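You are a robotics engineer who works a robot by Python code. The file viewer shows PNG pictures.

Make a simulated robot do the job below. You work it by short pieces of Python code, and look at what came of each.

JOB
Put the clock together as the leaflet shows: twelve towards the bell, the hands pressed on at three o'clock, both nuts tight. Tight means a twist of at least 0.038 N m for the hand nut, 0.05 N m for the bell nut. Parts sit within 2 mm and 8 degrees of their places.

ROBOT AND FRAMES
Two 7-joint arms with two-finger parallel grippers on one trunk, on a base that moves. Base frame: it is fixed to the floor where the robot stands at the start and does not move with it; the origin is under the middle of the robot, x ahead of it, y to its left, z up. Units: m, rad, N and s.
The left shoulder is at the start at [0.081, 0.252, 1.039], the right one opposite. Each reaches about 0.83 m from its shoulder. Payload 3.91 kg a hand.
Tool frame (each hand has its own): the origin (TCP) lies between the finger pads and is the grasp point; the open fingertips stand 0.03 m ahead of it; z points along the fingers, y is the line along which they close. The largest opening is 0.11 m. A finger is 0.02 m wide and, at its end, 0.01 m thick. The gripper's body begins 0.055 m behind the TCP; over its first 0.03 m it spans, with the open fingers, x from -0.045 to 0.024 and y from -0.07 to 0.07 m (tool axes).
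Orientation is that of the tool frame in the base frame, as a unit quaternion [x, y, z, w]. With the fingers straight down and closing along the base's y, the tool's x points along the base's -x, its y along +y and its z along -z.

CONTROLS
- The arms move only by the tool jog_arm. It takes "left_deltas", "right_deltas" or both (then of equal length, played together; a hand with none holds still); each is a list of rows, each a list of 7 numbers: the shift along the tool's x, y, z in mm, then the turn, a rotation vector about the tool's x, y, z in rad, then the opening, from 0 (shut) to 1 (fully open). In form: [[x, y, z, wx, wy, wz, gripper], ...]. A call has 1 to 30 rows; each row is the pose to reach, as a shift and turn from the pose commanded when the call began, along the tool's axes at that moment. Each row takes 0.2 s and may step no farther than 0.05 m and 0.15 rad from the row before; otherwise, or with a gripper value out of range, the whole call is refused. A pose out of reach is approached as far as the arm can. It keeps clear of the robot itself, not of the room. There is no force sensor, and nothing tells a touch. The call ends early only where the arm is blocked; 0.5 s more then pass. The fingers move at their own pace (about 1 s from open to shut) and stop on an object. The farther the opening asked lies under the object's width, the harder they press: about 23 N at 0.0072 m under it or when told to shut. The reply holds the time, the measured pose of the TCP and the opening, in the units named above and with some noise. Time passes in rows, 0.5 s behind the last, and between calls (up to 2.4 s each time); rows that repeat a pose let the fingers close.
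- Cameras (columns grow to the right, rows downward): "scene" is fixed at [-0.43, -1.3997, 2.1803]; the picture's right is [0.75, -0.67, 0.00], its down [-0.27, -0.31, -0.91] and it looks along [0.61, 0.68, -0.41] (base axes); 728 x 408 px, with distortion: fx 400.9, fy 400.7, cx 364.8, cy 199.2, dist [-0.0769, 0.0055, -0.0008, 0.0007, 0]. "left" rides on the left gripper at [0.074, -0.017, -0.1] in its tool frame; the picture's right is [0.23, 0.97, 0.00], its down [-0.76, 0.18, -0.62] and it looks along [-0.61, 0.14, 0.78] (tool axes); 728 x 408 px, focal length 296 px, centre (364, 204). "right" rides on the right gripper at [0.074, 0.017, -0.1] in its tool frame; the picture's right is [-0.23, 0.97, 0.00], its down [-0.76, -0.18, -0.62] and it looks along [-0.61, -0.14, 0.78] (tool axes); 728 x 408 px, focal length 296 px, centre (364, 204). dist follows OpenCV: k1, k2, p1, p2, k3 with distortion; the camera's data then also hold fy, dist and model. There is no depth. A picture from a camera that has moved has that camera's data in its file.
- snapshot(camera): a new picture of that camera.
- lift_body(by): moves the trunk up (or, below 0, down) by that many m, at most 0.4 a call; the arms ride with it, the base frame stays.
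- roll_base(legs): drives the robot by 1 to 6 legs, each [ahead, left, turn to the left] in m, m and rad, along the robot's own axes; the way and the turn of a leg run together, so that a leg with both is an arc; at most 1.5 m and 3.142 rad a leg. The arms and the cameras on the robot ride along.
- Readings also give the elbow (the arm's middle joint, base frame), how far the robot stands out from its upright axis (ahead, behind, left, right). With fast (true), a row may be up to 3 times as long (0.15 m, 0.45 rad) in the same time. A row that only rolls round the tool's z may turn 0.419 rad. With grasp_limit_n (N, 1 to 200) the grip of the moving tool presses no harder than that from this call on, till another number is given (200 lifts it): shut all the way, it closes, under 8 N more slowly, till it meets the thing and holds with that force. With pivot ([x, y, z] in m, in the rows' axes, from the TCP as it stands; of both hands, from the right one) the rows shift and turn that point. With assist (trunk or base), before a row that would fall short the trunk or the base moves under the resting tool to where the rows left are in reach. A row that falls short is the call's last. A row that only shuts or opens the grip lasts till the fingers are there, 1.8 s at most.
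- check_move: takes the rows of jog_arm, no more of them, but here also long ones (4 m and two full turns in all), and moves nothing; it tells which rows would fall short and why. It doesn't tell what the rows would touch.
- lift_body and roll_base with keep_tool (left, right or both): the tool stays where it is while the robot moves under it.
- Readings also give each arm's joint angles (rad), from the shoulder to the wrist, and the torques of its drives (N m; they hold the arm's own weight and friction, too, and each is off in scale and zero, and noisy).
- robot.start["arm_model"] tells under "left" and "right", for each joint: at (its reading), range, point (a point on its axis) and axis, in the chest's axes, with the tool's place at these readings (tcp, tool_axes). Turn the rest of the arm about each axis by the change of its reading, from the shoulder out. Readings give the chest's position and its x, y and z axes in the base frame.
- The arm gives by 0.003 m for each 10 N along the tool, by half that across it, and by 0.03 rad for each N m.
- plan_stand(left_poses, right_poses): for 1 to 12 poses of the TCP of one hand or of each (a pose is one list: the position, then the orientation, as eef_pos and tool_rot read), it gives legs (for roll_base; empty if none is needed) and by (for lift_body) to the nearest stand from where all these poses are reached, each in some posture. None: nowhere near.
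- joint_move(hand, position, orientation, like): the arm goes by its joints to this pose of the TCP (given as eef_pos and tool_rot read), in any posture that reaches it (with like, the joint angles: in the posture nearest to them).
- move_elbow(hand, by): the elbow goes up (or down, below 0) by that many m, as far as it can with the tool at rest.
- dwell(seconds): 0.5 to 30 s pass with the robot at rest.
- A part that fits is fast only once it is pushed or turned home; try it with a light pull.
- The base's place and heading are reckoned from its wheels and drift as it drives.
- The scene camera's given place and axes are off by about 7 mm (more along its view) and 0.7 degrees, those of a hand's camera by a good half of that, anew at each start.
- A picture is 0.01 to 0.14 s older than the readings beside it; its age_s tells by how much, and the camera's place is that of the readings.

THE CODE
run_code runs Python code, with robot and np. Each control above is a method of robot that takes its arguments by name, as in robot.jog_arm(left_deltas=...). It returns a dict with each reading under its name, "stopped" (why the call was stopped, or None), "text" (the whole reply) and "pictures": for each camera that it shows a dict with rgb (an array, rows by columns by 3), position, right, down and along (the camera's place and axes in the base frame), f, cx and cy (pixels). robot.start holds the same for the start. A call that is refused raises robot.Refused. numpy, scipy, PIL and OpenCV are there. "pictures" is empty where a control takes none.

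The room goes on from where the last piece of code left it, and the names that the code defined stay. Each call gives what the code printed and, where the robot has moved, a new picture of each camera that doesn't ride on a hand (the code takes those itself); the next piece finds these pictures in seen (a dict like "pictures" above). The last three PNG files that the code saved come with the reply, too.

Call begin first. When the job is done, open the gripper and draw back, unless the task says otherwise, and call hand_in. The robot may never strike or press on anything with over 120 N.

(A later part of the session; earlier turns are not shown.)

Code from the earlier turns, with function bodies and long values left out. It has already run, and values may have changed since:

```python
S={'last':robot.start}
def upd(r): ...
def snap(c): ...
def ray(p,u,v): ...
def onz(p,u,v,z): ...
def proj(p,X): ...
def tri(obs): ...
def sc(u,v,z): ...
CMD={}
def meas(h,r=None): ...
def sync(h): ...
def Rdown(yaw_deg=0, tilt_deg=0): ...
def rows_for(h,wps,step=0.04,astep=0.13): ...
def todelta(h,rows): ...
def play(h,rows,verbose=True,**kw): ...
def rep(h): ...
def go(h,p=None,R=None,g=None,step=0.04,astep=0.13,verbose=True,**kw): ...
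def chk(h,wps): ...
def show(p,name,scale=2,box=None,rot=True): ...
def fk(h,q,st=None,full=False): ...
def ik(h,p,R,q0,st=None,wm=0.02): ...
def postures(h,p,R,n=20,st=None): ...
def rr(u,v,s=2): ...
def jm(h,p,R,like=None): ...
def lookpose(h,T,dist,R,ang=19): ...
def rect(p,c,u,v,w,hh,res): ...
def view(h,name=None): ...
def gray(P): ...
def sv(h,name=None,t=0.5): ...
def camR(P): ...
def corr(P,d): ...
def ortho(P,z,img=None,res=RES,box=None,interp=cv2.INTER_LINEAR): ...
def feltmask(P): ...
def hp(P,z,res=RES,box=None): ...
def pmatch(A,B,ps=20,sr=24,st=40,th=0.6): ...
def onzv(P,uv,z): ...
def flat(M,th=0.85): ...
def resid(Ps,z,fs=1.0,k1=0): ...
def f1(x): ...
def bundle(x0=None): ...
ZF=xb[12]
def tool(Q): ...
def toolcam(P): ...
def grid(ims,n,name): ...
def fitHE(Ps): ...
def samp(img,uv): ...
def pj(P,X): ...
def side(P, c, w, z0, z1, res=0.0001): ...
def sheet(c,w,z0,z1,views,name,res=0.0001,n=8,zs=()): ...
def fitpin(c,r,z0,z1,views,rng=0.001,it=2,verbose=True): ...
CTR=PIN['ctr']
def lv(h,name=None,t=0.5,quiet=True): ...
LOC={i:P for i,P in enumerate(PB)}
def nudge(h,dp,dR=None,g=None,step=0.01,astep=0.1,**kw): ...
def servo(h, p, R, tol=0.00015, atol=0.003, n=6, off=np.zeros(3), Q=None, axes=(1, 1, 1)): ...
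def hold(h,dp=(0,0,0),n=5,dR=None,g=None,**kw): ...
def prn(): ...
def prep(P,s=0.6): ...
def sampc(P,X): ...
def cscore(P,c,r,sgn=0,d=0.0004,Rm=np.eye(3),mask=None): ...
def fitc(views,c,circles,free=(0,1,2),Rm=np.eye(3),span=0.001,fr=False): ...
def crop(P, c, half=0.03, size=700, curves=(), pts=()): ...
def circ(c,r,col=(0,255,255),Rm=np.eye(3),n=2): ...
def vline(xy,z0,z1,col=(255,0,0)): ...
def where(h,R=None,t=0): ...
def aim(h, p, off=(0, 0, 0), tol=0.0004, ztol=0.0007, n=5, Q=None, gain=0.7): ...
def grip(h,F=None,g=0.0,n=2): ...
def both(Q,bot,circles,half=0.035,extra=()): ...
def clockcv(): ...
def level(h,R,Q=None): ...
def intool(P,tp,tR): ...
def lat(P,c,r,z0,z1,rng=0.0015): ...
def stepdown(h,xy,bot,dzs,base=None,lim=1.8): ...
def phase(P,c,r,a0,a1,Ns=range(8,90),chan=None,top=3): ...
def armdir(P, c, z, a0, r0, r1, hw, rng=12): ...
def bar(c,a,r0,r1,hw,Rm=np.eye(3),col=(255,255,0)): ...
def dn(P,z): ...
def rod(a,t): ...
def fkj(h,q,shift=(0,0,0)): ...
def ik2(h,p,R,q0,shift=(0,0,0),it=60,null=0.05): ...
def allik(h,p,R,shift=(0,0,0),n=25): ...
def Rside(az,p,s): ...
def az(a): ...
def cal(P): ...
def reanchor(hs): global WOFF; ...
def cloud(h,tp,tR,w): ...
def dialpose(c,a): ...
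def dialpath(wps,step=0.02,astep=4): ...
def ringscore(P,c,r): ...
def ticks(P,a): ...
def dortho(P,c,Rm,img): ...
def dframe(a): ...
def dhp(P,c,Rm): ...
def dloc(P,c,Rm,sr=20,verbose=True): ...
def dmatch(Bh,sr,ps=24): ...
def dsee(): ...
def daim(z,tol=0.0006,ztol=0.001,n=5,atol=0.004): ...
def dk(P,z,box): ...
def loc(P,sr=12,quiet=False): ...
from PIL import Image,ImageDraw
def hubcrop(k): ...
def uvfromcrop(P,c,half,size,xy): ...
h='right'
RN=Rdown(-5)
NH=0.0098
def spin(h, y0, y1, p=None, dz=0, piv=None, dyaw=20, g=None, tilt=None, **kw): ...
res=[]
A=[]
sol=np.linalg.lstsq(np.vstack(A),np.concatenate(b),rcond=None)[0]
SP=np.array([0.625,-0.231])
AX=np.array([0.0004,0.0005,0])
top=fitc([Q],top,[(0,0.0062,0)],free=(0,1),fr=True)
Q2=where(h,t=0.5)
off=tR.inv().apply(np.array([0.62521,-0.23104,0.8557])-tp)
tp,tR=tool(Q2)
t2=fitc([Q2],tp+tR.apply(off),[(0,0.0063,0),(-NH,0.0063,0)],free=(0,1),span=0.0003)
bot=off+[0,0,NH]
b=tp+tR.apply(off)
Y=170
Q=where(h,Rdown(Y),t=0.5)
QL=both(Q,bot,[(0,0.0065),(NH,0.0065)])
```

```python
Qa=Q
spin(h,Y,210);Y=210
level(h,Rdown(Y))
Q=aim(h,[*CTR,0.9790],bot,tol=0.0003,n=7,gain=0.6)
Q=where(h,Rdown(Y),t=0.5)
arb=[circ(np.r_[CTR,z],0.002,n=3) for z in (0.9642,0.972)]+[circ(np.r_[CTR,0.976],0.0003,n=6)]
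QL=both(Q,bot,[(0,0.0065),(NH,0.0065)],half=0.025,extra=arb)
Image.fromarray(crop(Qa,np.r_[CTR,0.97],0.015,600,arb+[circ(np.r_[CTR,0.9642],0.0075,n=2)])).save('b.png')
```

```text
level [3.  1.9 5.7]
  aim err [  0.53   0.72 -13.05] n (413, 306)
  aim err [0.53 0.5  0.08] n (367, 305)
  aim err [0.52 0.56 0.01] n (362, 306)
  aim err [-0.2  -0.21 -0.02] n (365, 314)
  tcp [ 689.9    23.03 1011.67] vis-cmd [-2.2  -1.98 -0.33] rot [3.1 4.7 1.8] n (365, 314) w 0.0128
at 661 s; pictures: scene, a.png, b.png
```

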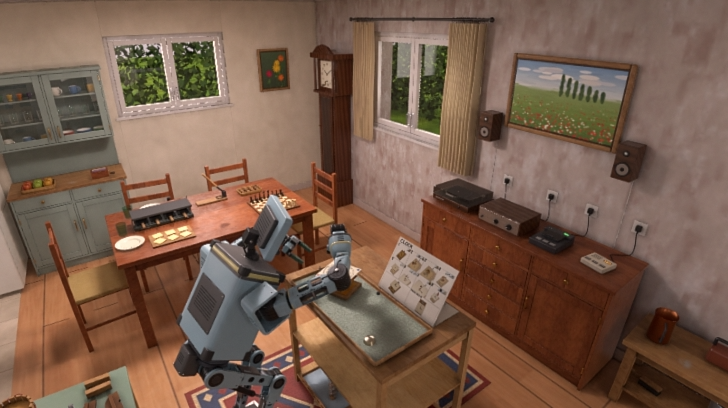

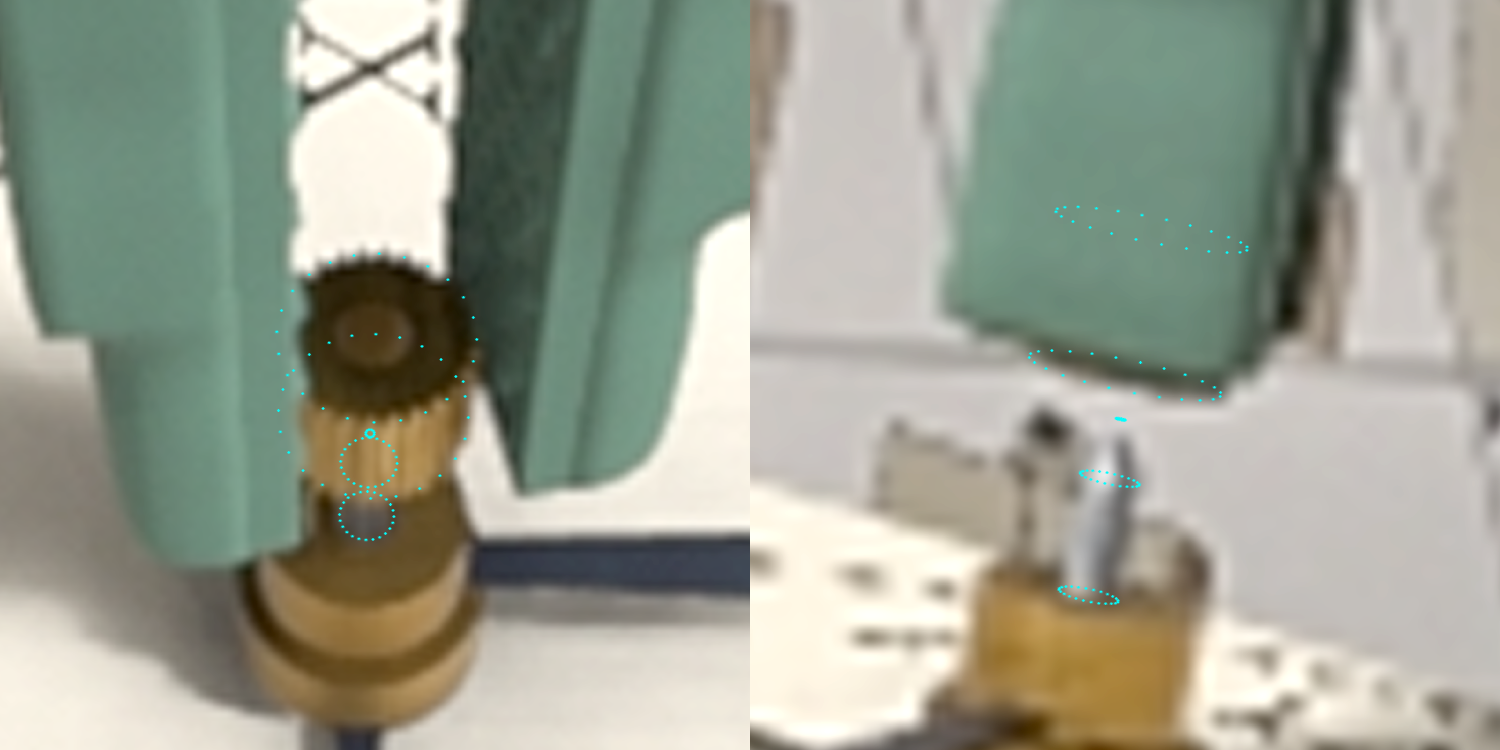

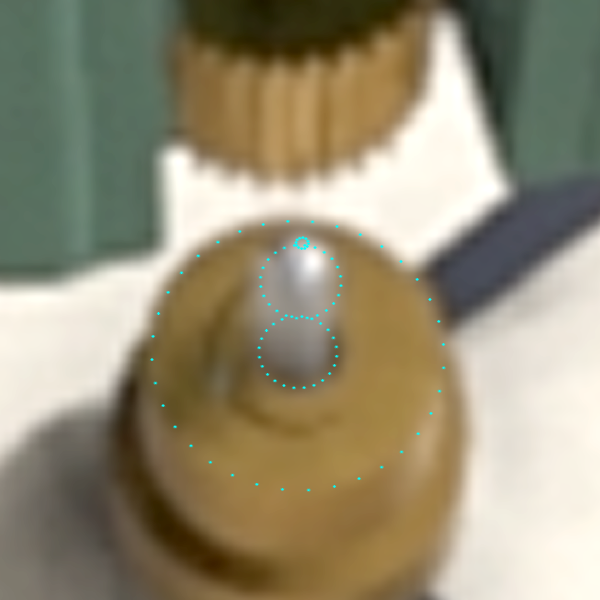

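```python
Q=stepdown(h,CTR,bot,[1.2]*3+[1.0]*12,base=-0.3,lim=1.3)
QL=both(Q,bot,[(0,0.0065),(NH,0.0065)],half=0.025,extra=arb)
```

```text
bottom z 977.86 lat [0.17 0.24] vis-cmd [-2.18 -1.95 -0.2 ] rot [ 0.2  2.8 -3.8] w 0.0128 tq [18.03, -0.03, 6.14, -1.11]
  bottom z 976.29 lat [-0.36  0.63] vis-cmd [-2.71 -1.57 -0.58] rot [ 0.2  2.7 -3.8] w 0.0128 tq [17.92, -0.11, 6.18, -1.38]
  bottom z 975.08 lat [0.45 1.26] vis-cmd [-1.88 -0.94 -0.59] rot [ 0.1  3.2 -4. ] w 0.0128 tq [18.25, -0.82, 6.15, -1.12]
  bottom z 973.97 lat [0.43 1.29] vis-cmd [-1.91 -0.9  -0.7 ] rot [ 0.1  2.9 -3.8] w 0.0128 tq [18.09, 0.08, 6.19, -1.08]
  bottom z 973.20 lat [0.34 1.01] vis-cmd [-2.   -1.17 -0.47] rot [-0.3  2.8 -4.1] w 0.0128 tq [17.71, -0.41, 5.93, -0.98]
  bottom z 972.43 lat [0.19 0.68] vis-cmd [-2.15 -1.48 -0.24] rot [-0.8  2.8 -3.9] w 0.0128 tq [17.58, -0.66, 5.95, -0.88]
  bottom z 971.35 lat [0.06 0.39] vis-cmd [-2.27 -1.77 -0.32] rot [-0.9  3.3 -3.7] w 0.0128 tq [17.72, -0.47, 6.22, -0.87]
  bottom z 970.41 lat [0.27 0.37] vis-cmd [-2.03 -1.78 -0.26] rot [-1.4  4.1 -4.2] w 0.0128 tq [17.77, -1.6, 6.12, -1.29]
  bottom z 970.32 lat [0.28 0.38] vis-cmd [-2.01 -1.74  0.65] rot [-1.9  4.3 -4.1] w 0.0128 tq [18.19, -1.62, 6.34, -1.05]
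  bottom z 968.89 lat [0.23 0.34] vis-cmd [-2.05 -1.78  0.23] rot [-2.2  4.7 -3.7] w 0.0128 tq [17.83, -0.93, 6.46, -0.87]
  bottom z 967.98 lat [0.12 0.07] vis-cmd [-2.18 -2.01  0.31] rot [-3.4  4.1 -3.7] w 0.0128 tq [18.34, -1.52, 6.45, -1.07]
  bottom z 967.97 lat [0.13 0.08] vis-cmd [-2.22 -2.02  1.31] rot [-3.   2.7 -3.7] w 0.0128 tq [15.75, -1.19, 5.51, -0.52]
  resistance
at 667 s; pictures: scene, a.png
```

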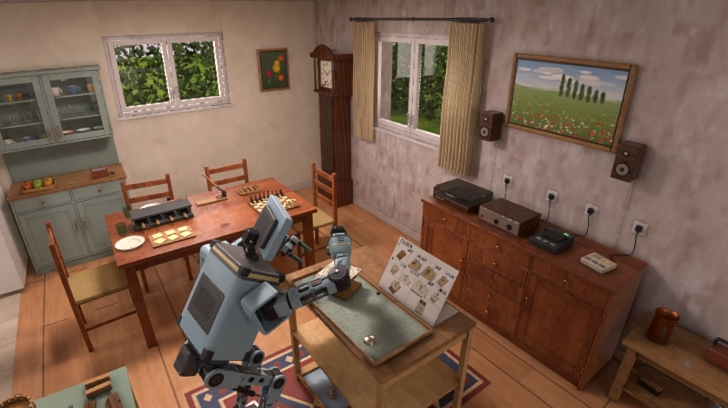

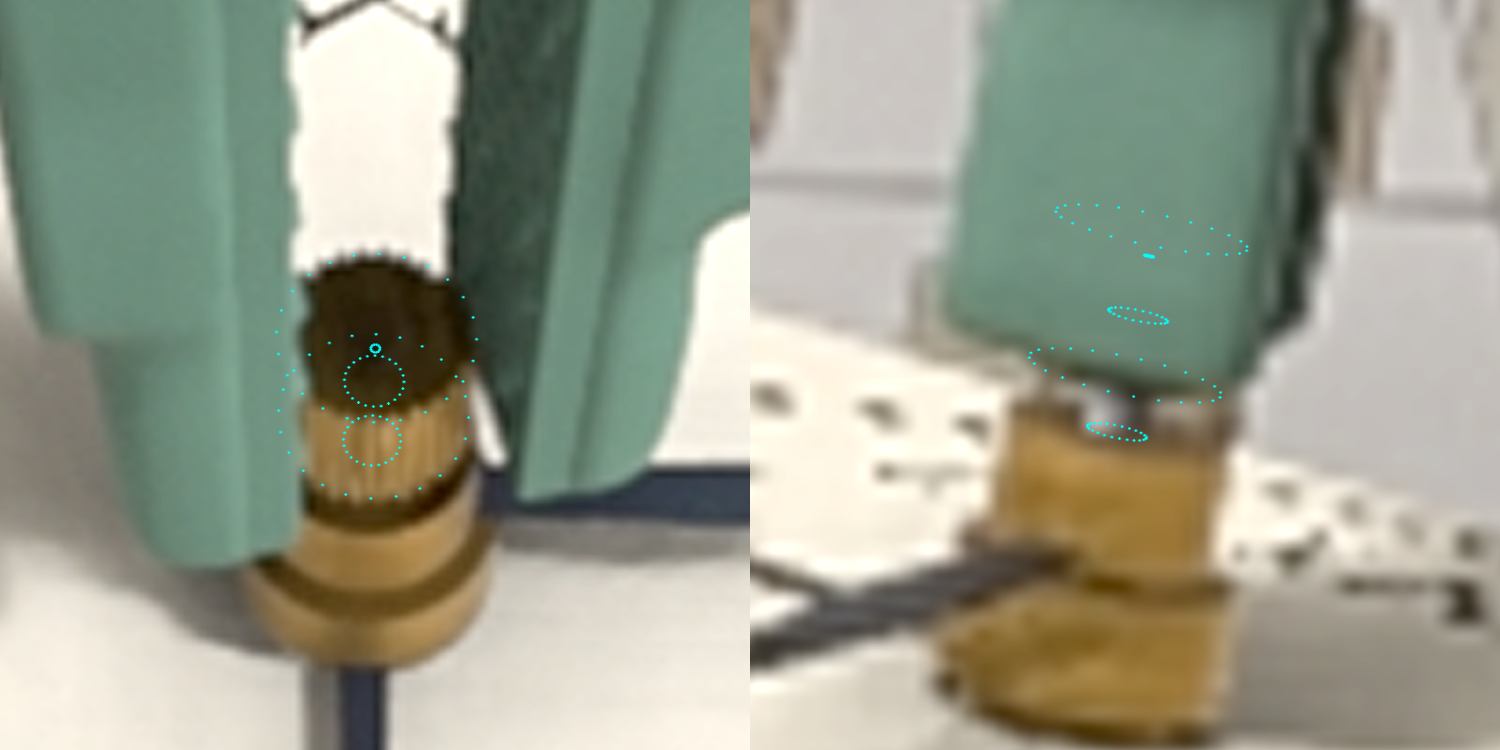

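```python
LOG=[]
def t7(h,n=3):
    v=[S['last'][h+'_joint torques'][6]]
    for i in range(n-1):
        r=robot.snapshot(camera='scene')
        if h+'_joint torques' in r: v.append(r[h+'_joint torques'][6])
    return np.mean(v),len(v)
def state(h,xy,bot,n=3):
    Q=lv(h,t=0);tp,tR=tool(Q);b=tp+tR.apply(bot);vc=(tp-CMD[h][0])*1000;ro=(tR*CMD[h][1].inv()).as_rotvec()*1000;t=t7(h,n)
    print('Y %.0f'%Y,'z %.2f'%(b[2]*1000),'lat',np.round((b[:2]-xy)*1000,2),'vc',np.round(vc,2),'rot',np.round(ro,1),'w',S['last'][h+'_gripper_width'],'tq',S['last'][h+'_joint torques'][:3],'t7 %.3f(%d)'%t,'q7',S['last'][h+'_joint angles'][6],Q.get('n'),Q['id'])
    LOG.append((Y,b[2],vc,ro,t[0],Q['id']));return Q,b,vc
grip(h,8,n=2)
Q,b,vc=state(h,CTR,bot)
for k in range(4):
    spin(h,Y,Y-30,dyaw=10);Y-=30
    Q,b,vc=state(h,CTR,bot)
QL=both(Q,bot,[(0,0.0065),(NH,0.0065)],half=0.025,extra=arb)
```

```text
width 0.0133
Y 210 z 967.93 lat [0.17 0.11] vc [-2.23 -1.94  1.27] rot [-4.4  1.2 -3.8] w 0.0133 tq [16.87, -2.26, 5.73] t7 0.040(1) q7 -2.649 (327, 317) 548
Y 180 z 967.84 lat [ 0.39 -0.06] vc [-1.74 -2.06  1.18] rot [-1.8  3.7 -3.7] w 0.0133 tq [17.1, -2.28, 6.15] t7 0.070(1) q7 -2.131 (252, 305) 549
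Y 150 z 967.73 lat [ 0.43 -0.36] vc [-1.59 -2.37  1.06] rot [-0.6  0.3 -1.3] w 0.0133 tq [17.17, -1.78, 6.29] t7 0.050(1) q7 -1.614 (108, 322) 550
Y 120 z 967.63 lat [ 0.34 -0.65] vc [-1.46 -2.59  0.96] rot [-5.5  0.9  0.7] w 0.0133 tq [17.76, -2.29, 5.96] t7 0.050(1) q7 -1.098 (266, 332) 551
Y 90 z 967.26 lat [ 0.08 -0.19] vc [-1.45 -2.4   0.59] rot [-2.7  5.  -1.9] w 0.0134 tq [17.28, -2.71, 6.74] t7 0.000(1) q7 -0.585 (176, 308) 552
at 672 s; pictures: scene, a.png
```

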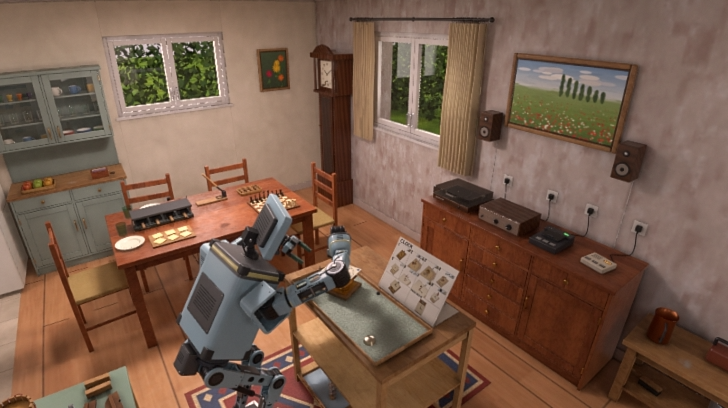

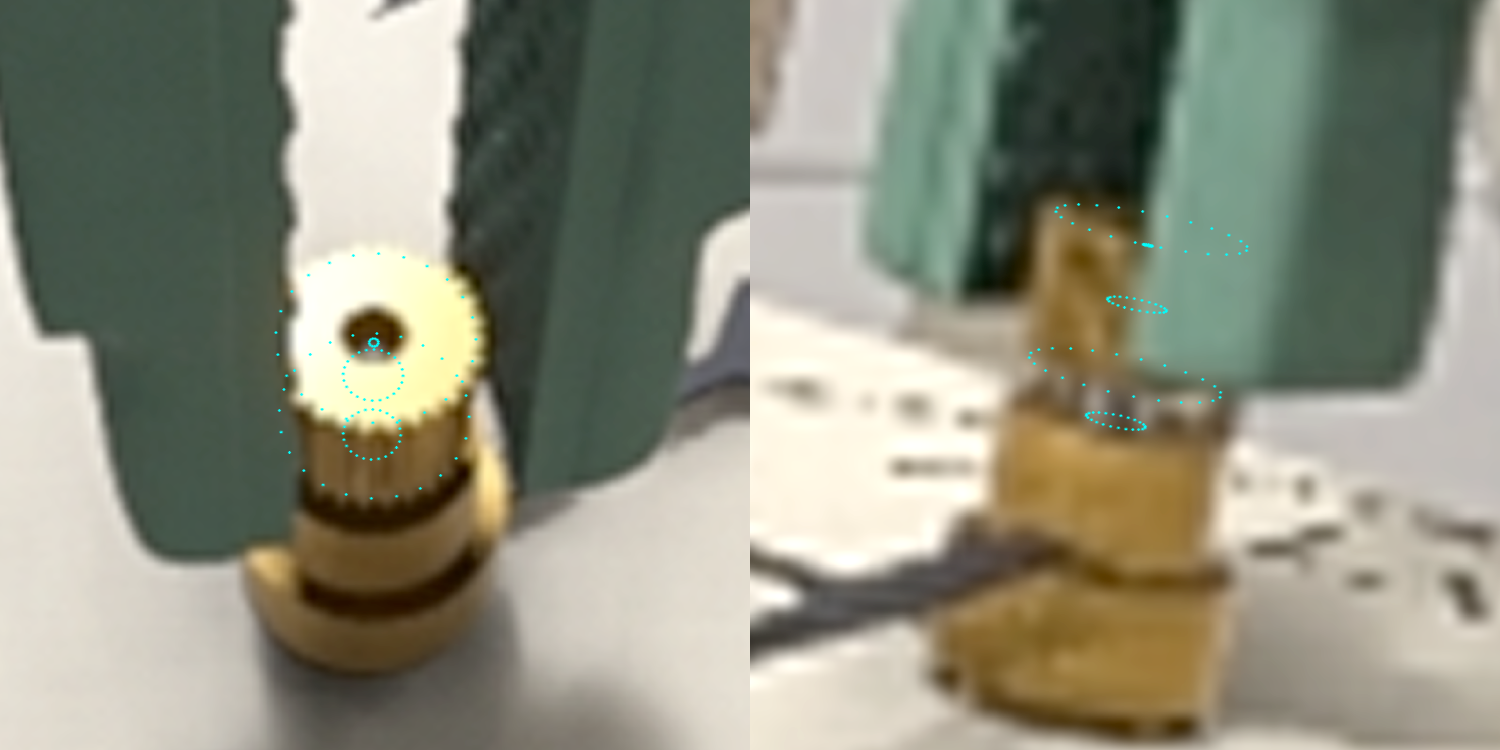

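```python
for k in range(6):
    spin(h,Y,Y-30,dz=-0.00013,dyaw=10);Y-=30
    Q,b,vc=state(h,CTR,bot,n=1)
    if abs(LOG[-1][3][2])>12: break
QL=both(Q,bot,[(0,0.0065),(NH,0.0065)],half=0.025,extra=arb)
```

```text
Y 60 z 967.04 lat [0.25 0.02] vc [-1.25 -2.46  0.5 ] rot [-1.1  5.  -1.4] w 0.0134 tq [17.11, -1.83, 6.04] t7 0.000(1) q7 -0.073 (380, 302) 554
Y 30 z 966.94 lat [ 0.38 -0.12] vc [-1.27 -2.82  0.53] rot [-0.7  3.2  1.7] w 0.0134 tq [18.32, -1.99, 6.19] t7 0.020(1) q7 0.443 (114, 313) 555
Y 0 z 966.84 lat [ 0.43 -0.42] vc [-1.4  -3.12  0.56] rot [-4.5  3.4 -3.9] w 0.0134 tq [17.09, -2.17, 5.55] t7 0.070(1) q7 0.956 (269, 299) 556
Y -30 z 966.74 lat [ 0.33 -0.66] vc [-1.9  -3.44  0.59] rot [-3.2 -2.2 -6. ] w 0.0134 tq [16.69, -2.24, 5.89] t7 0.010(1) q7 1.463 (415, 280) 557
Y -60 z 966.63 lat [ 0.05 -0.81] vc [-2.16 -3.49  0.61] rot [-3.2  4.7 -2.2] w 0.0134 tq [16.99, -1.64, 5.94] t7 0.080(1) q7 1.981 (149, 279) 558
Y -90 z 966.57 lat [-0.25 -0.78] vc [-2.68 -3.22  0.68] rot [-5.2  2.1  0.8] w 0.0134 tq [17.54, -2.19, 6.45] t7 0.050(1) q7 2.505 (265, 288) 559
at 678 s; pictures: scene, a.png
```

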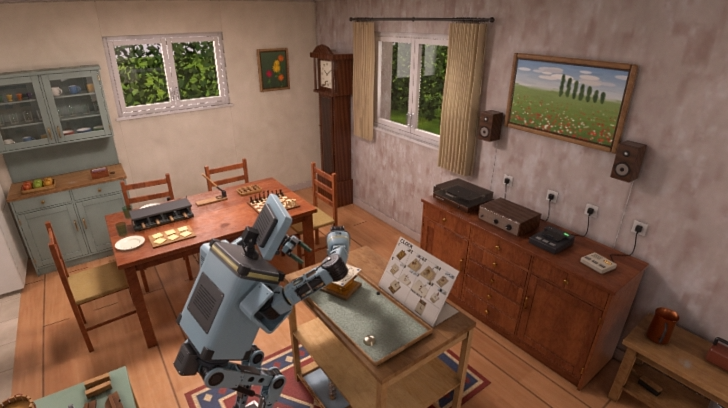

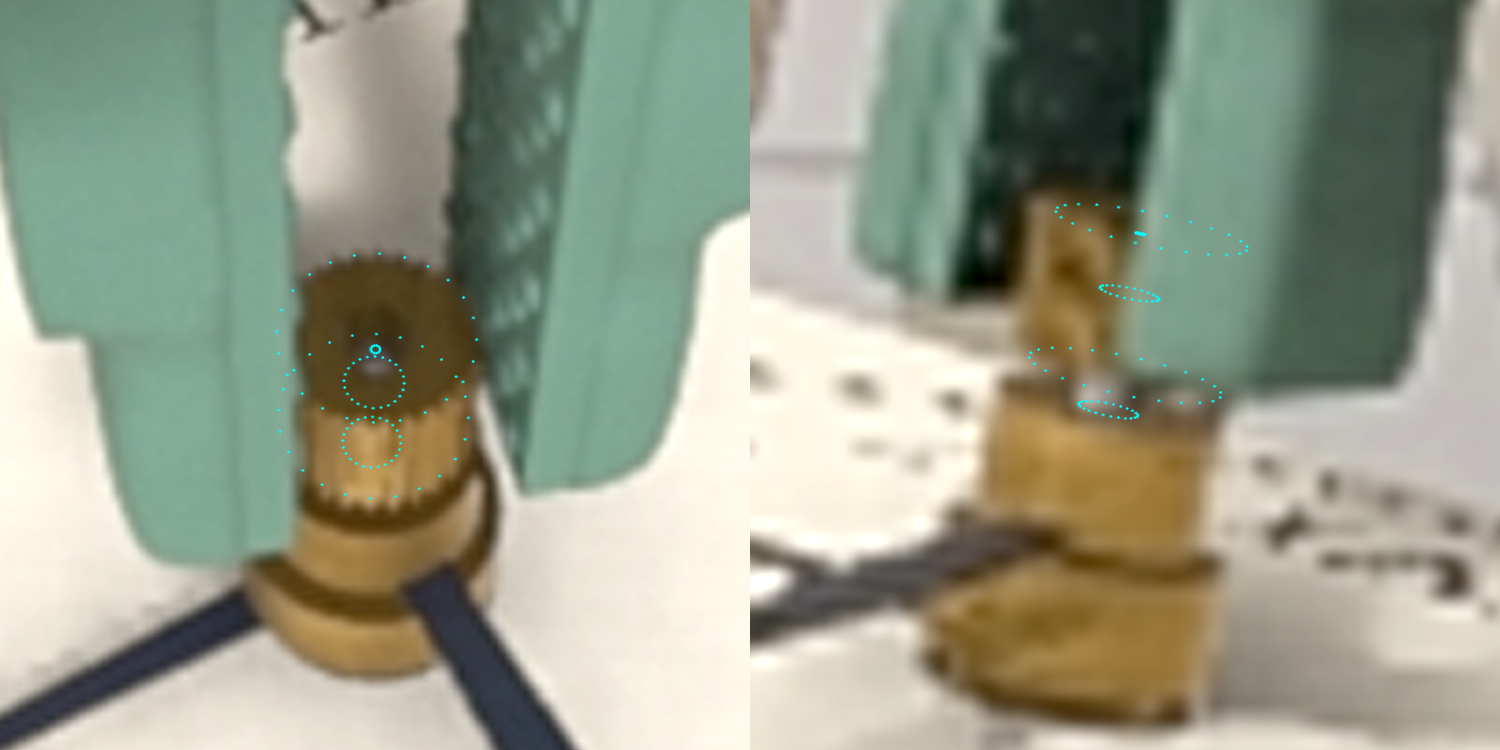

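```python
grip(h,g=0.24,n=3)
views=[lv(h,t=0)]
for y1 in (10,110,210):
    spin(h,Y,y1,dyaw=20);Y=y1;views.append(lv(h,t=0));tp,tR=tool(views[-1]);print(Y,np.round((tp-np.r_[CTR,0])*1000,2))
nt=fitc(views,np.r_[CTR,0.9765],[(0,0.0063,0)],fr=True,span=0.0005)
QL=lv('left',t=0)
cv=[circ(nt,0.0064,n=2),circ(nt-[0,0,NH],0.0064,n=2),circ(np.r_[CTR,0.9642],0.0075,n=2)]
grid([crop(P,nt-[0,0,0.008],0.02,500,cv) for P in views+[QL]]+[crop(QL,nt-[0,0,0.008],0.02,500,[])],3,'a')
```

```text
width 0.0264
10 [  1.33   0.06 998.64]
110 [  1.03   0.78 997.72]
210 [ -0.46   0.55 998.48]
fit [689.8   22.29 976.63] [6.36] 0.891
at 683 s; pictures: scene, a.png
```

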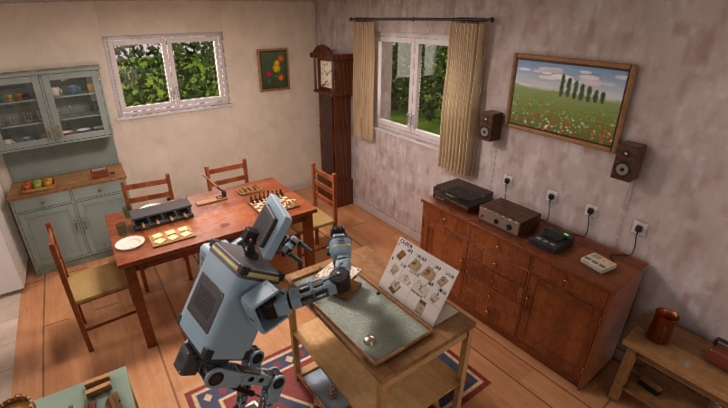

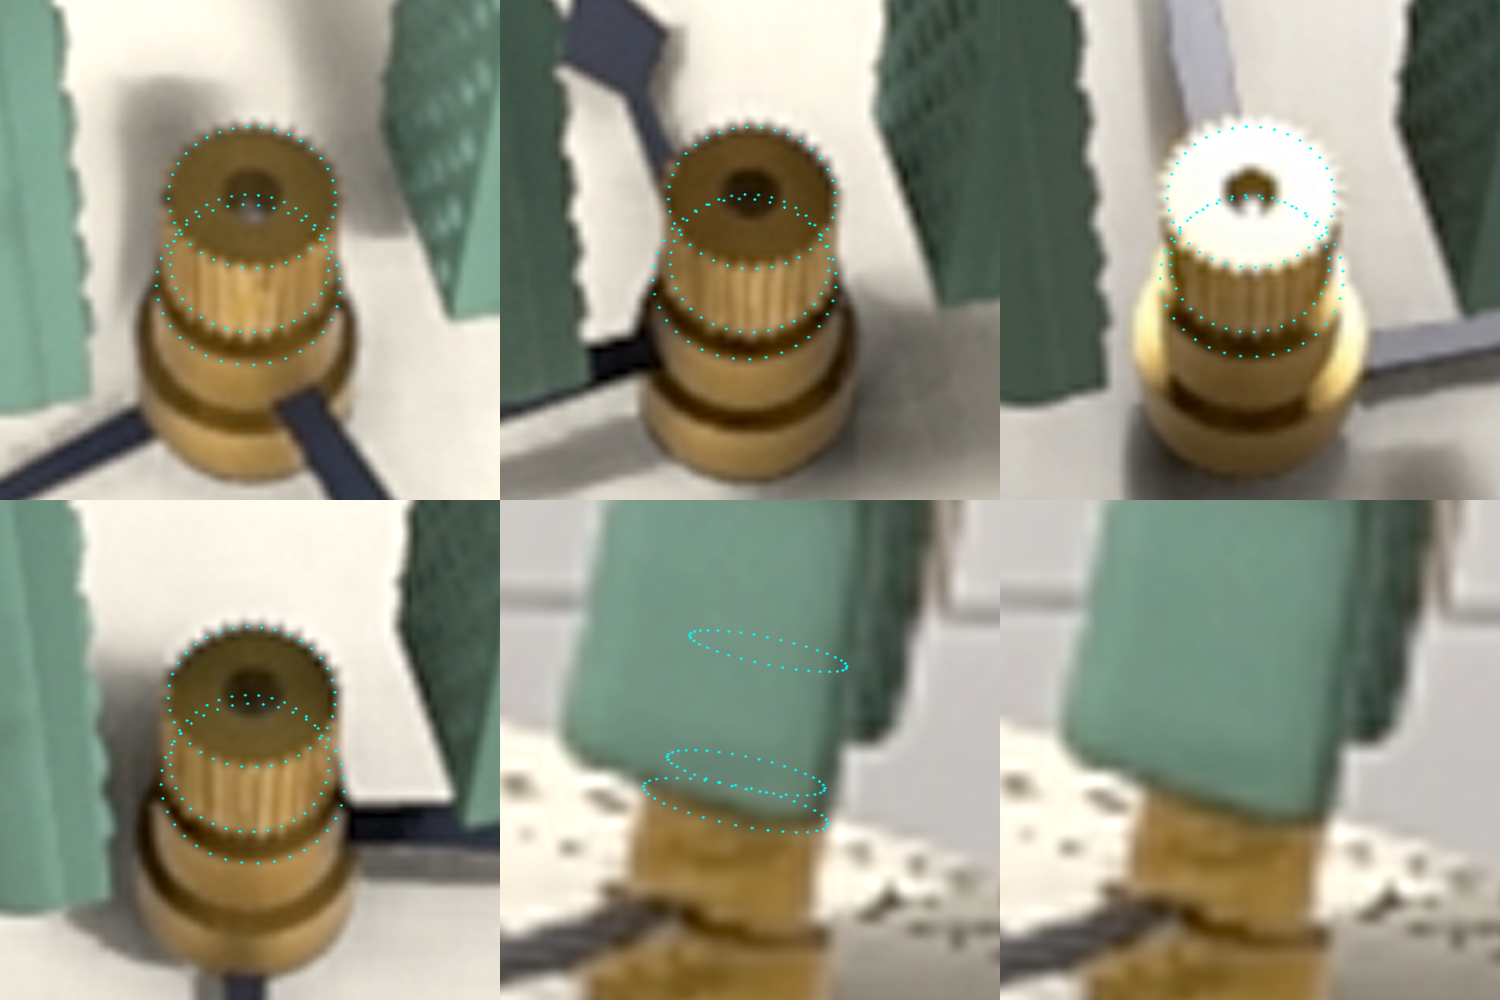

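```python
NC=nt[:2].copy()
def regrip(h,top,F,dzt=0.0226):
    global bot
    Q=aim(h,top,AX+[0,0,dzt],tol=0.0005,ztol=0.0006,n=5,gain=0.6)
    grip(h,F,n=4);hold(h,n=2)
    Q=lv(h,t=0);tp,tR=tool(Q);bot=tR.inv().apply(top-tp)+[0,0,NH];print('bot',np.round(bot*1000,2));return Q
def stroke(h,n,d=30,pitch=0.00125,dyaw=10,stop=12):
    global Y
    for k in range(n):
        spin(h,Y,Y-d,dz=-pitch*d/360,dyaw=dyaw);Y-=d
        Q,b,vc=state(h,NC,bot,n=1)
        if abs(LOG[-1][3][2])>stop: print('twist');break
    return Q
Q=regrip(h,nt,8)
Q,b,vc=state(h,NC,bot,n=1)
Q=stroke(h,5,60)
QL=both(Q,bot,[(0,0.0065),(NH,0.0065)],half=0.025)
```

```text
aim err [-0.24 -0.77  0.75] n (313, 306)
  aim err [-0.97 -0.42  0.71] n (316, 309)
  aim err [ 0.38 -0.29 -0.4 ] n (320, 300)
width 0.0137
bot [ 0.5   0.61 32.84]
Y 210 z 966.83 lat [-0.02  0.03] vc [-2.26 -1.81  0.17] rot [ 0.2  0.4 -6.6] w 0.0137 tq [18.29, -0.41, 6.14] t7 0.040(1) q7 -2.634 (326, 311) 570
Y 150 z 966.63 lat [-0.09  0.08] vc [-1.7  -1.22  0.18] rot [-1.2  0.7 -8.2] w 0.0137 tq [18.19, -0.27, 6.5] t7 0.080(1) q7 -1.595 (100, 319) 571
Y 90 z 966.53 lat [-0.02  0.18] vc [-1.04 -1.47  0.29] rot [ 1.2 -3.5 -5.8] w 0.0137 tq [18.07, -0.97, 6.16] t7 0.050(1) q7 -0.559 (175, 304) 572
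Y 30 z 966.40 lat [0.04 0.17] vc [-0.65 -2.19  0.36] rot [-0.8  2.8 -7.3] w 0.0137 tq [18.21, -0.32, 6.24] t7 0.070(1) q7 0.471 (116, 313) 573
Y -30 z 966.28 lat [0.14 0.11] vc [-1.37 -2.77  0.45] rot [-0.3 -3.8 -3.7] w 0.0137 tq [16.78, -0.51, 5.06] t7 0.050(1) q7 1.501 (410, 280) 574
Y -90 z 966.07 lat [0.09 0.21] vc [-1.9  -2.45  0.45] rot [ 1.7  3.9 -5.6] w 0.0137 tq [17.99, -2.17, 6.09] t7 0.040(1) q7 2.515 (238, 288) 575
at 695 s; pictures: scene, a.png
```

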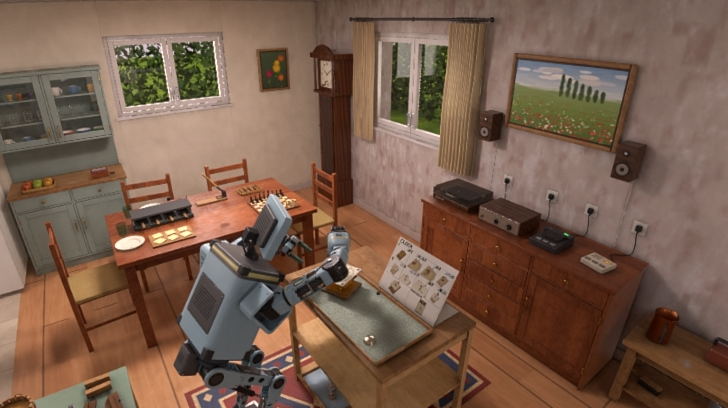

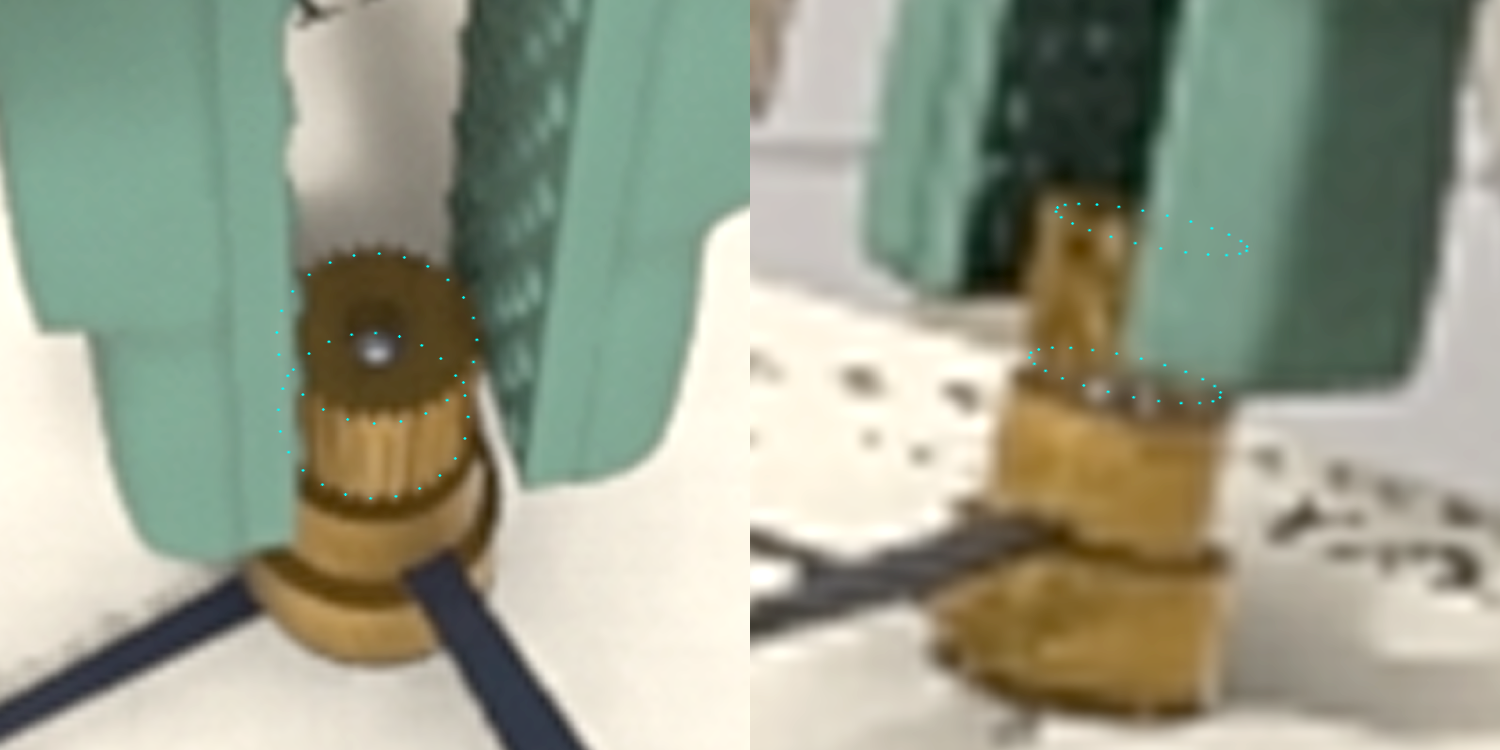

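```python
def knurl(Q,top,r=0.0063,Ns=(24,28,30,32,36,40),ret=False):
    # brightness round the nut's side as seen from the camera, against the angle in the map frame
    a0=np.arctan2(*(Q['position'][:2]-top[:2])[::-1]);a=a0+np.radians(np.linspace(-45,45,181))
    prof=np.mean([np.log(sampc(Q,np.c_[top[0]+r*np.cos(a),top[1]+r*np.sin(a),np.full(len(a),top[2]-dz)]).sum(-1)+15) for dz in np.linspace(0.002,0.008,13)],0)
    prof=(prof-np.polyval(np.polyfit(a-a0,prof,3),a-a0))*np.hanning(len(a))
    return {N:np.sum(prof*np.exp(1j*N*a))/len(a)*4 for N in Ns}
def unwind(h,top0,ys=(10,110,210),r=0.0063):
    global Y
    grip(h,g=GOPEN,n=3);views=[lv(h,t=0)]
    for y1 in ys:
        spin(h,Y,y1,dyaw=20);Y=y1;views.append(lv(h,t=0))
    return fitc(views,top0,[(0,r,0)],fr=True,span=0.0005),views
GOPEN=0.24
nt,vs=unwind(h,np.r_[NC,0.9759])
for P in vs:
    k=knurl(P,nt,Ns=range(20,46,2));print(' '.join('%d:%.3f'%(N,abs(v)) for N,v in k.items()))
Q=regrip(h,nt,8)
Q,b,vc=state(h,NC,bot,n=1)
Q=stroke(h,5,60,pitch=0.001)
QL=both(Q,bot,[(0,0.0065),(NH,0.0065)],half=0.025)
```

```text
width 0.0266
fit [689.83  22.29 976.07] [6.37] 0.883
20:0.021 22:0.023 24:0.018 26:0.017 28:0.021 30:0.021 32:0.016 34:0.009 36:0.004 38:0.002 40:0.002 42:0.001 44:0.002
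20:0.026 22:0.028 24:0.027 26:0.023 28:0.018 30:0.015 32:0.010 34:0.005 36:0.001 38:0.001 40:0.001 42:0.001 44:0.001
20:0.029 22:0.025 24:0.014 26:0.005 28:0.015 30:0.020 32:0.017 34:0.011 36:0.006 38:0.003 40:0.001 42:0.001 44:0.002
20:0.027 22:0.029 24:0.023 26:0.012 28:0.004 30:0.006 32:0.006 34:0.003 36:0.002 38:0.001 40:0.001 42:0.001 44:0.001
  aim err [ 0.2  -0.41 -0.53] n (317, 305)
width 0.0132
bot [ 0.34  0.63 31.88]
Y 210 z 966.27 lat [0.03 0.04] vc [-2.15 -1.72 -0.3 ] rot [ 0.7 -1.5 -0.2] w 0.0132 tq [18.24, -0.5, 6.25] t7 0.030(1) q7 -2.639 (314, 314) 583
Y 150 z 966.14 lat [-0.04  0.05] vc [-1.58 -1.36 -0.26] rot [ 0.5 -1.4 -9. ] w 0.0132 tq [18.68, -0.92, 6.05] t7 0.040(1) q7 -1.593 (100, 318) 584
Y 90 z 966.03 lat [-0.04  0.16] vc [-0.97 -1.75 -0.2 ] rot [ 4.5 -1.3 -4. ] w 0.0132 tq [18.31, -0.93, 5.89] t7 0.050(1) q7 -0.56 (167, 307) 585
Y 30 z 965.89 lat [0.02 0.18] vc [-0.92 -2.33 -0.18] rot [ 1.1 -1.  -2.6] w 0.0132 tq [18.24, -0.7, 5.83] t7 0.050(1) q7 0.471 (113, 316) 586
Y -30 z 965.79 lat [0.08 0.14] vc [-1.45 -2.61 -0.11] rot [-2.3  0.2 -1.7] w 0.0132 tq [18.11, -0.26, 5.9] t7 0.050(1) q7 1.499 (411, 284) 587
Y -90 z 965.69 lat [0.12 0.08] vc [-2.08 -2.4  -0.05] rot [ 0.9 -1.8 -1.8] w 0.0132 tq [17.95, -0.63, 5.92] t7 0.050(1) q7 2.513 (231, 289) 588
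at 710 s; pictures: scene, a.png
```

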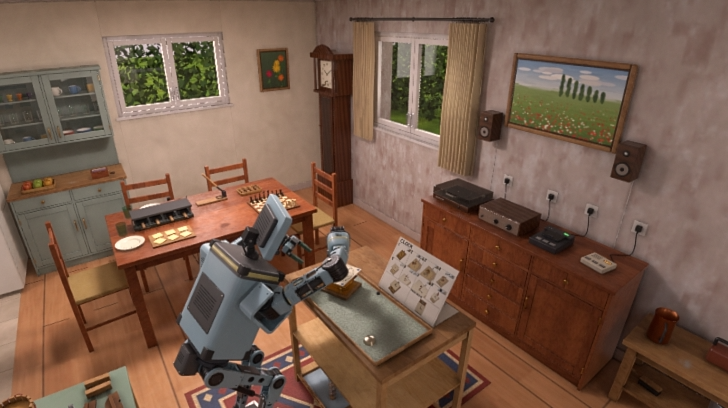

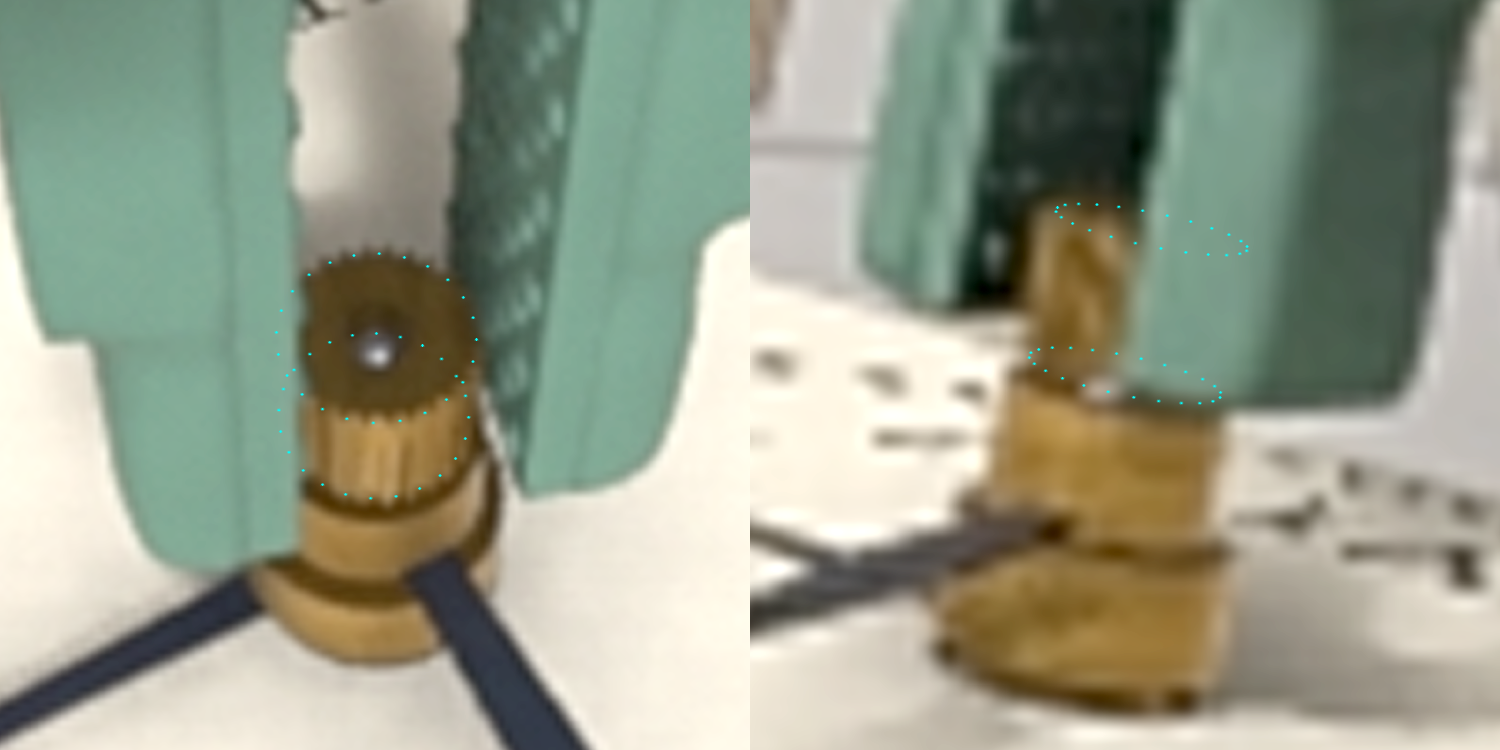

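```python
def teeth(Q,top,r=0.0064,Ns=(32,),span=40):
    a0=np.arctan2(*(Q['position'][:2]-top[:2])[::-1])+np.pi;a=a0+np.radians(np.linspace(-span,span,161))
    prof=np.mean([np.log(sampc(Q,np.c_[top[0]+rr*np.cos(a),top[1]+rr*np.sin(a),np.full(len(a),top[2])]).sum(-1)+15) for rr in np.linspace(r-0.0004,r+0.0004,5)],0)
    prof=(prof-np.polyval(np.polyfit(a-a0,prof,3),a-a0))*np.hanning(len(a))
    return {N:-np.sum(prof*np.exp(1j*N*a))/len(a)*4 for N in Ns}
nt,vs=unwind(h,np.r_[NC,0.9755])
for P in vs:
    k=teeth(P,nt,Ns=range(24,42,2),span=60);print(' '.join('%d:%.3f/%4.0f'%(N,abs(v),np.degrees(np.angle(v))) for N,v in k.items()))
Q=regrip(h,nt,8,dzt=0.0229)
Q,b,vc=state(h,NC,bot,n=1)
Q=stroke(h,5,60,pitch=0.0007)
QL=both(Q,bot,[(0,0.0065),(NH,0.0065)],half=0.025)
```

```text
width 0.0262
fit [689.79  22.28 975.46] [6.38] 0.886
24:0.017/-104 26:0.029/  36 28:0.031/ 178 30:0.021/ -39 32:0.007/ 103 34:0.000/  28 36:0.002/-165 38:0.002/ -31 40:0.002/  94
24:0.008/ 141 26:0.026/-170 28:0.037/-170 30:0.030/-178 32:0.014/ 167 34:0.003/ 143 36:0.001/-155 38:0.001/-134 40:0.001/-134
24:0.001/-134 26:0.003/ 114 28:0.004/ -39 30:0.004/ 168 32:0.002/  26 34:0.001/ -55 36:0.001/-152 38:0.000/  70 40:0.000/-128
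24:0.009/  78 26:0.028/ 112 28:0.040/ 142 30:0.031/ 168 32:0.013/-175 34:0.004/ 153 36:0.002/ 143 38:0.001/ 140 40:0.002/ 126
  aim err [0.09 0.21 1.13] n (312, 305)
  aim err [ 0.02  0.03 -0.26] n (323, 304)
width 0.0133
bot [ 0.62  0.61 32.71]
Y 210 z 965.66 lat [-0.04 -0.  ] vc [-2.4  -1.93  0.08] rot [-2.6  1.4 -4.7] w 0.0133 tq [18.26, -0.55, 6.25] t7 0.050(1) q7 -2.637 (320, 310) 597
Y 150 z 965.53 lat [-0.1  0.1] vc [-1.92 -1.38  0.07] rot [ 2.3 -0.6 -7.8] w 0.0133 tq [17.72, -0.94, 6.32] t7 0.050(1) q7 -1.592 (98, 317) 598
Y 90 z 965.38 lat [-0.05  0.21] vc [-1.12 -1.51  0.04] rot [ 3.1 -3.4 -9.1] w 0.0133 tq [17.78, 0.5, 5.84] t7 0.080(1) q7 -0.553 (168, 305) 599
Y 30 z 965.24 lat [0.05 0.16] vc [-0.74 -2.24  0.01] rot [-1.9 -1.7 -9.5] w 0.0133 tq [18.01, -0.82, 6.34] t7 0.010(1) q7 0.476 (115, 313) 600
Y -30 z 965.07 lat [0.09 0.13] vc [-1.23 -2.92 -0.05] rot [-0.6  1.  -2.3] w 0.0133 tq [18.02, -1.15, 6.1] t7 0.030(1) q7 1.494 (409, 281) 601
Y -90 z 964.97 lat [0.12 0.09] vc [-2.12 -2.84 -0.03] rot [ 2.4 -1.5 -3.2] w 0.0133 tq [17.96, -0.52, 5.9] t7 0.050(1) q7 2.512 (233, 289) 602
at 727 s; pictures: scene, a.png
```

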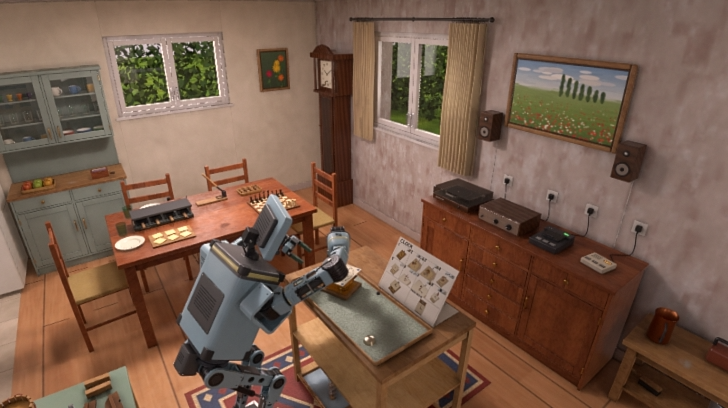

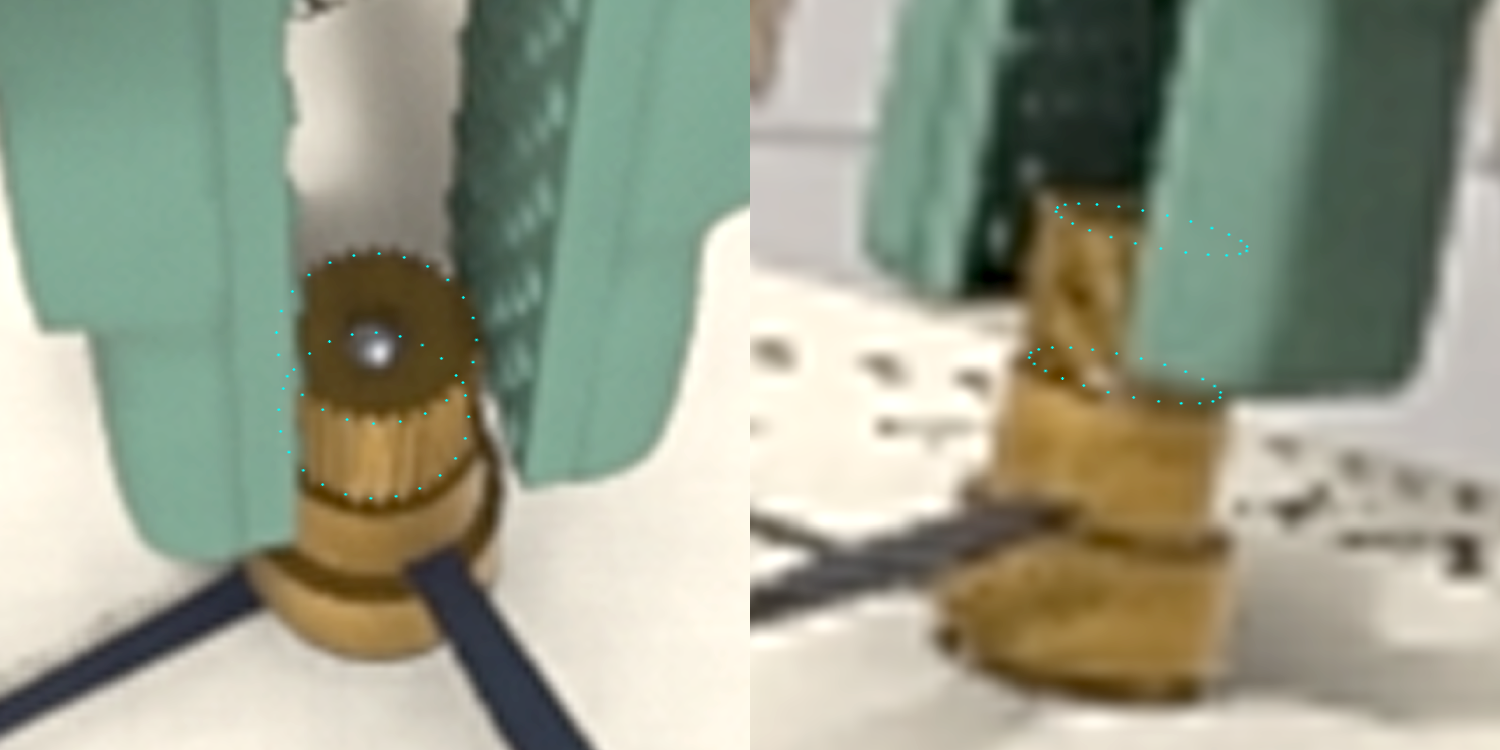

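```python
NT=28;NR=0.0064
def phase(Q,bot):
    tp,tR=tool(Q);top=tp+tR.apply(bot-[0,0,NH]);top[:2]=NC
    v=teeth(Q,top,r=NR,Ns=(NT,),span=45)[NT];x=tR.as_matrix()[:,0];yaw=np.arctan2(-x[1],-x[0])
    return abs(v),np.degrees(np.angle(v))/NT,np.degrees(np.angle(v*np.exp(-1j*NT*yaw)))/NT
def t7(h,n=3):
    v=[S['last'][h+'_joint torques'][6]]
    for i in range(n-1): v.append(upd(robot.dwell(seconds=0.5))[h+'_joint torques'][6])
    return np.mean(v),len(v)
def fine(h,n,d,pitch=0.0007,nt7=3,dyaw=8,stop=14):
    global Y
    for k in range(n):
        spin(h,Y,Y-d,dz=-pitch*d/360,dyaw=dyaw);Y-=d
        Q,b,vc=state(h,NC,bot,n=nt7);print('      teeth amp %.3f map %.1f tool %.1f'%phase(Q,bot))
        if abs(LOG[-1][3][2])>stop: print('twist');break
    return Q
for i in (597,598,599,600,601,602): print(i,np.round(phase(LOC[i],bot),3))
nt,vs=unwind(h,np.r_[NC,0.9749])
Q=regrip(h,nt,8,dzt=0.0229)
Q,b,vc=state(h,NC,bot,n=1);print(phase(Q,bot))
Q=fine(h,6,25)
QL=both(Q,bot,[(0,0.0065),(NH,0.0065)],half=0.025)
```

```text
597 [0.052 5.153 0.811]
598 [ 0.041 -3.258  1.145]
599 [ 0.003 -5.498 -5.3  ]
600 [ 0.009  2.398 -1.673]
601 [ 0.045 -1.97   2.118]
602 [0.026 2.066 1.923]
width 0.0263
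fit [689.82  22.28 974.88] [6.37] 0.896
  aim err [ 0.16 -0.4   0.53] n (310, 302)
width 0.0134
bot [ 0.27  0.63 33.14]
Y 210 z 965.08 lat [-0.01 -0.  ] vc [-2.09 -1.76  0.51] rot [-2.2  1.3 -4.6] w 0.0134 tq [18.33, -0.3, 6.24] t7 0.040(1) q7 -2.635 (320, 315) 610
(np.float64(0.04747480370820614), np.float64(0.7183515802644681), np.float64(-3.6286562092784047))
Y 185 z 964.93 lat [-0.09  0.03] vc [-1.94 -1.61  0.41] rot [-0.   1.1 -5.8] w 0.0133 tq [18.61, -0.59, 6.26] t7 0.030(3) q7 -2.203 (277, 308) 611
      teeth amp 0.053 map 4.5 tool -0.5
Y 160 z 964.87 lat [-0.11  0.11] vc [-1.75 -1.52  0.4 ] rot [ 2.2 -0.8 -3.5] w 0.0133 tq [17.32, -1.72, 5.77] t7 0.050(3) q7 -1.77 (144, 315) 612
      teeth amp 0.049 map 5.7 tool -0.1
Y 135 z 964.80 lat [-0.07  0.11] vc [-1.4  -1.58  0.38] rot [ 2.7 -0.3 -3.5] w 0.0133 tq [18.22, -0.72, 6.23] t7 0.040(3) q7 -1.333 (412, 312) 613
      teeth amp 0.007 map -2.8 tool 3.5
Y 110 z 964.74 lat [-0.05  0.17] vc [-1.17 -1.58  0.37] rot [-0.7 -1.6 -8.3] w 0.0133 tq [18.15, -0.99, 6.36] t7 0.010(3) q7 -0.904 (187, 309) 614
      teeth amp 0.002 map 1.7 tool -5.3
Y 85 z 964.69 lat [0.  0.2] vc [-0.93 -1.74  0.36] rot [-2.5 -0.2 -2.5] w 0.0133 tq [17.32, -1.55, 5.9] t7 0.047(3) q7 -0.469 (183, 308) 615
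      teeth amp 0.002 map 2.3 tool -5.7
Y 60 z 964.65 lat [0.06 0.24] vc [-0.91 -2.06  0.37] rot [-0.8 -2.3 -2.1] w 0.0133 tq [18.08, -0.16, 6.18] t7 0.020(3) q7 -0.037 (363, 303) 616
      teeth amp 0.018 map -2.3 tool 1.7
at 748 s; pictures: scene, a.png
```

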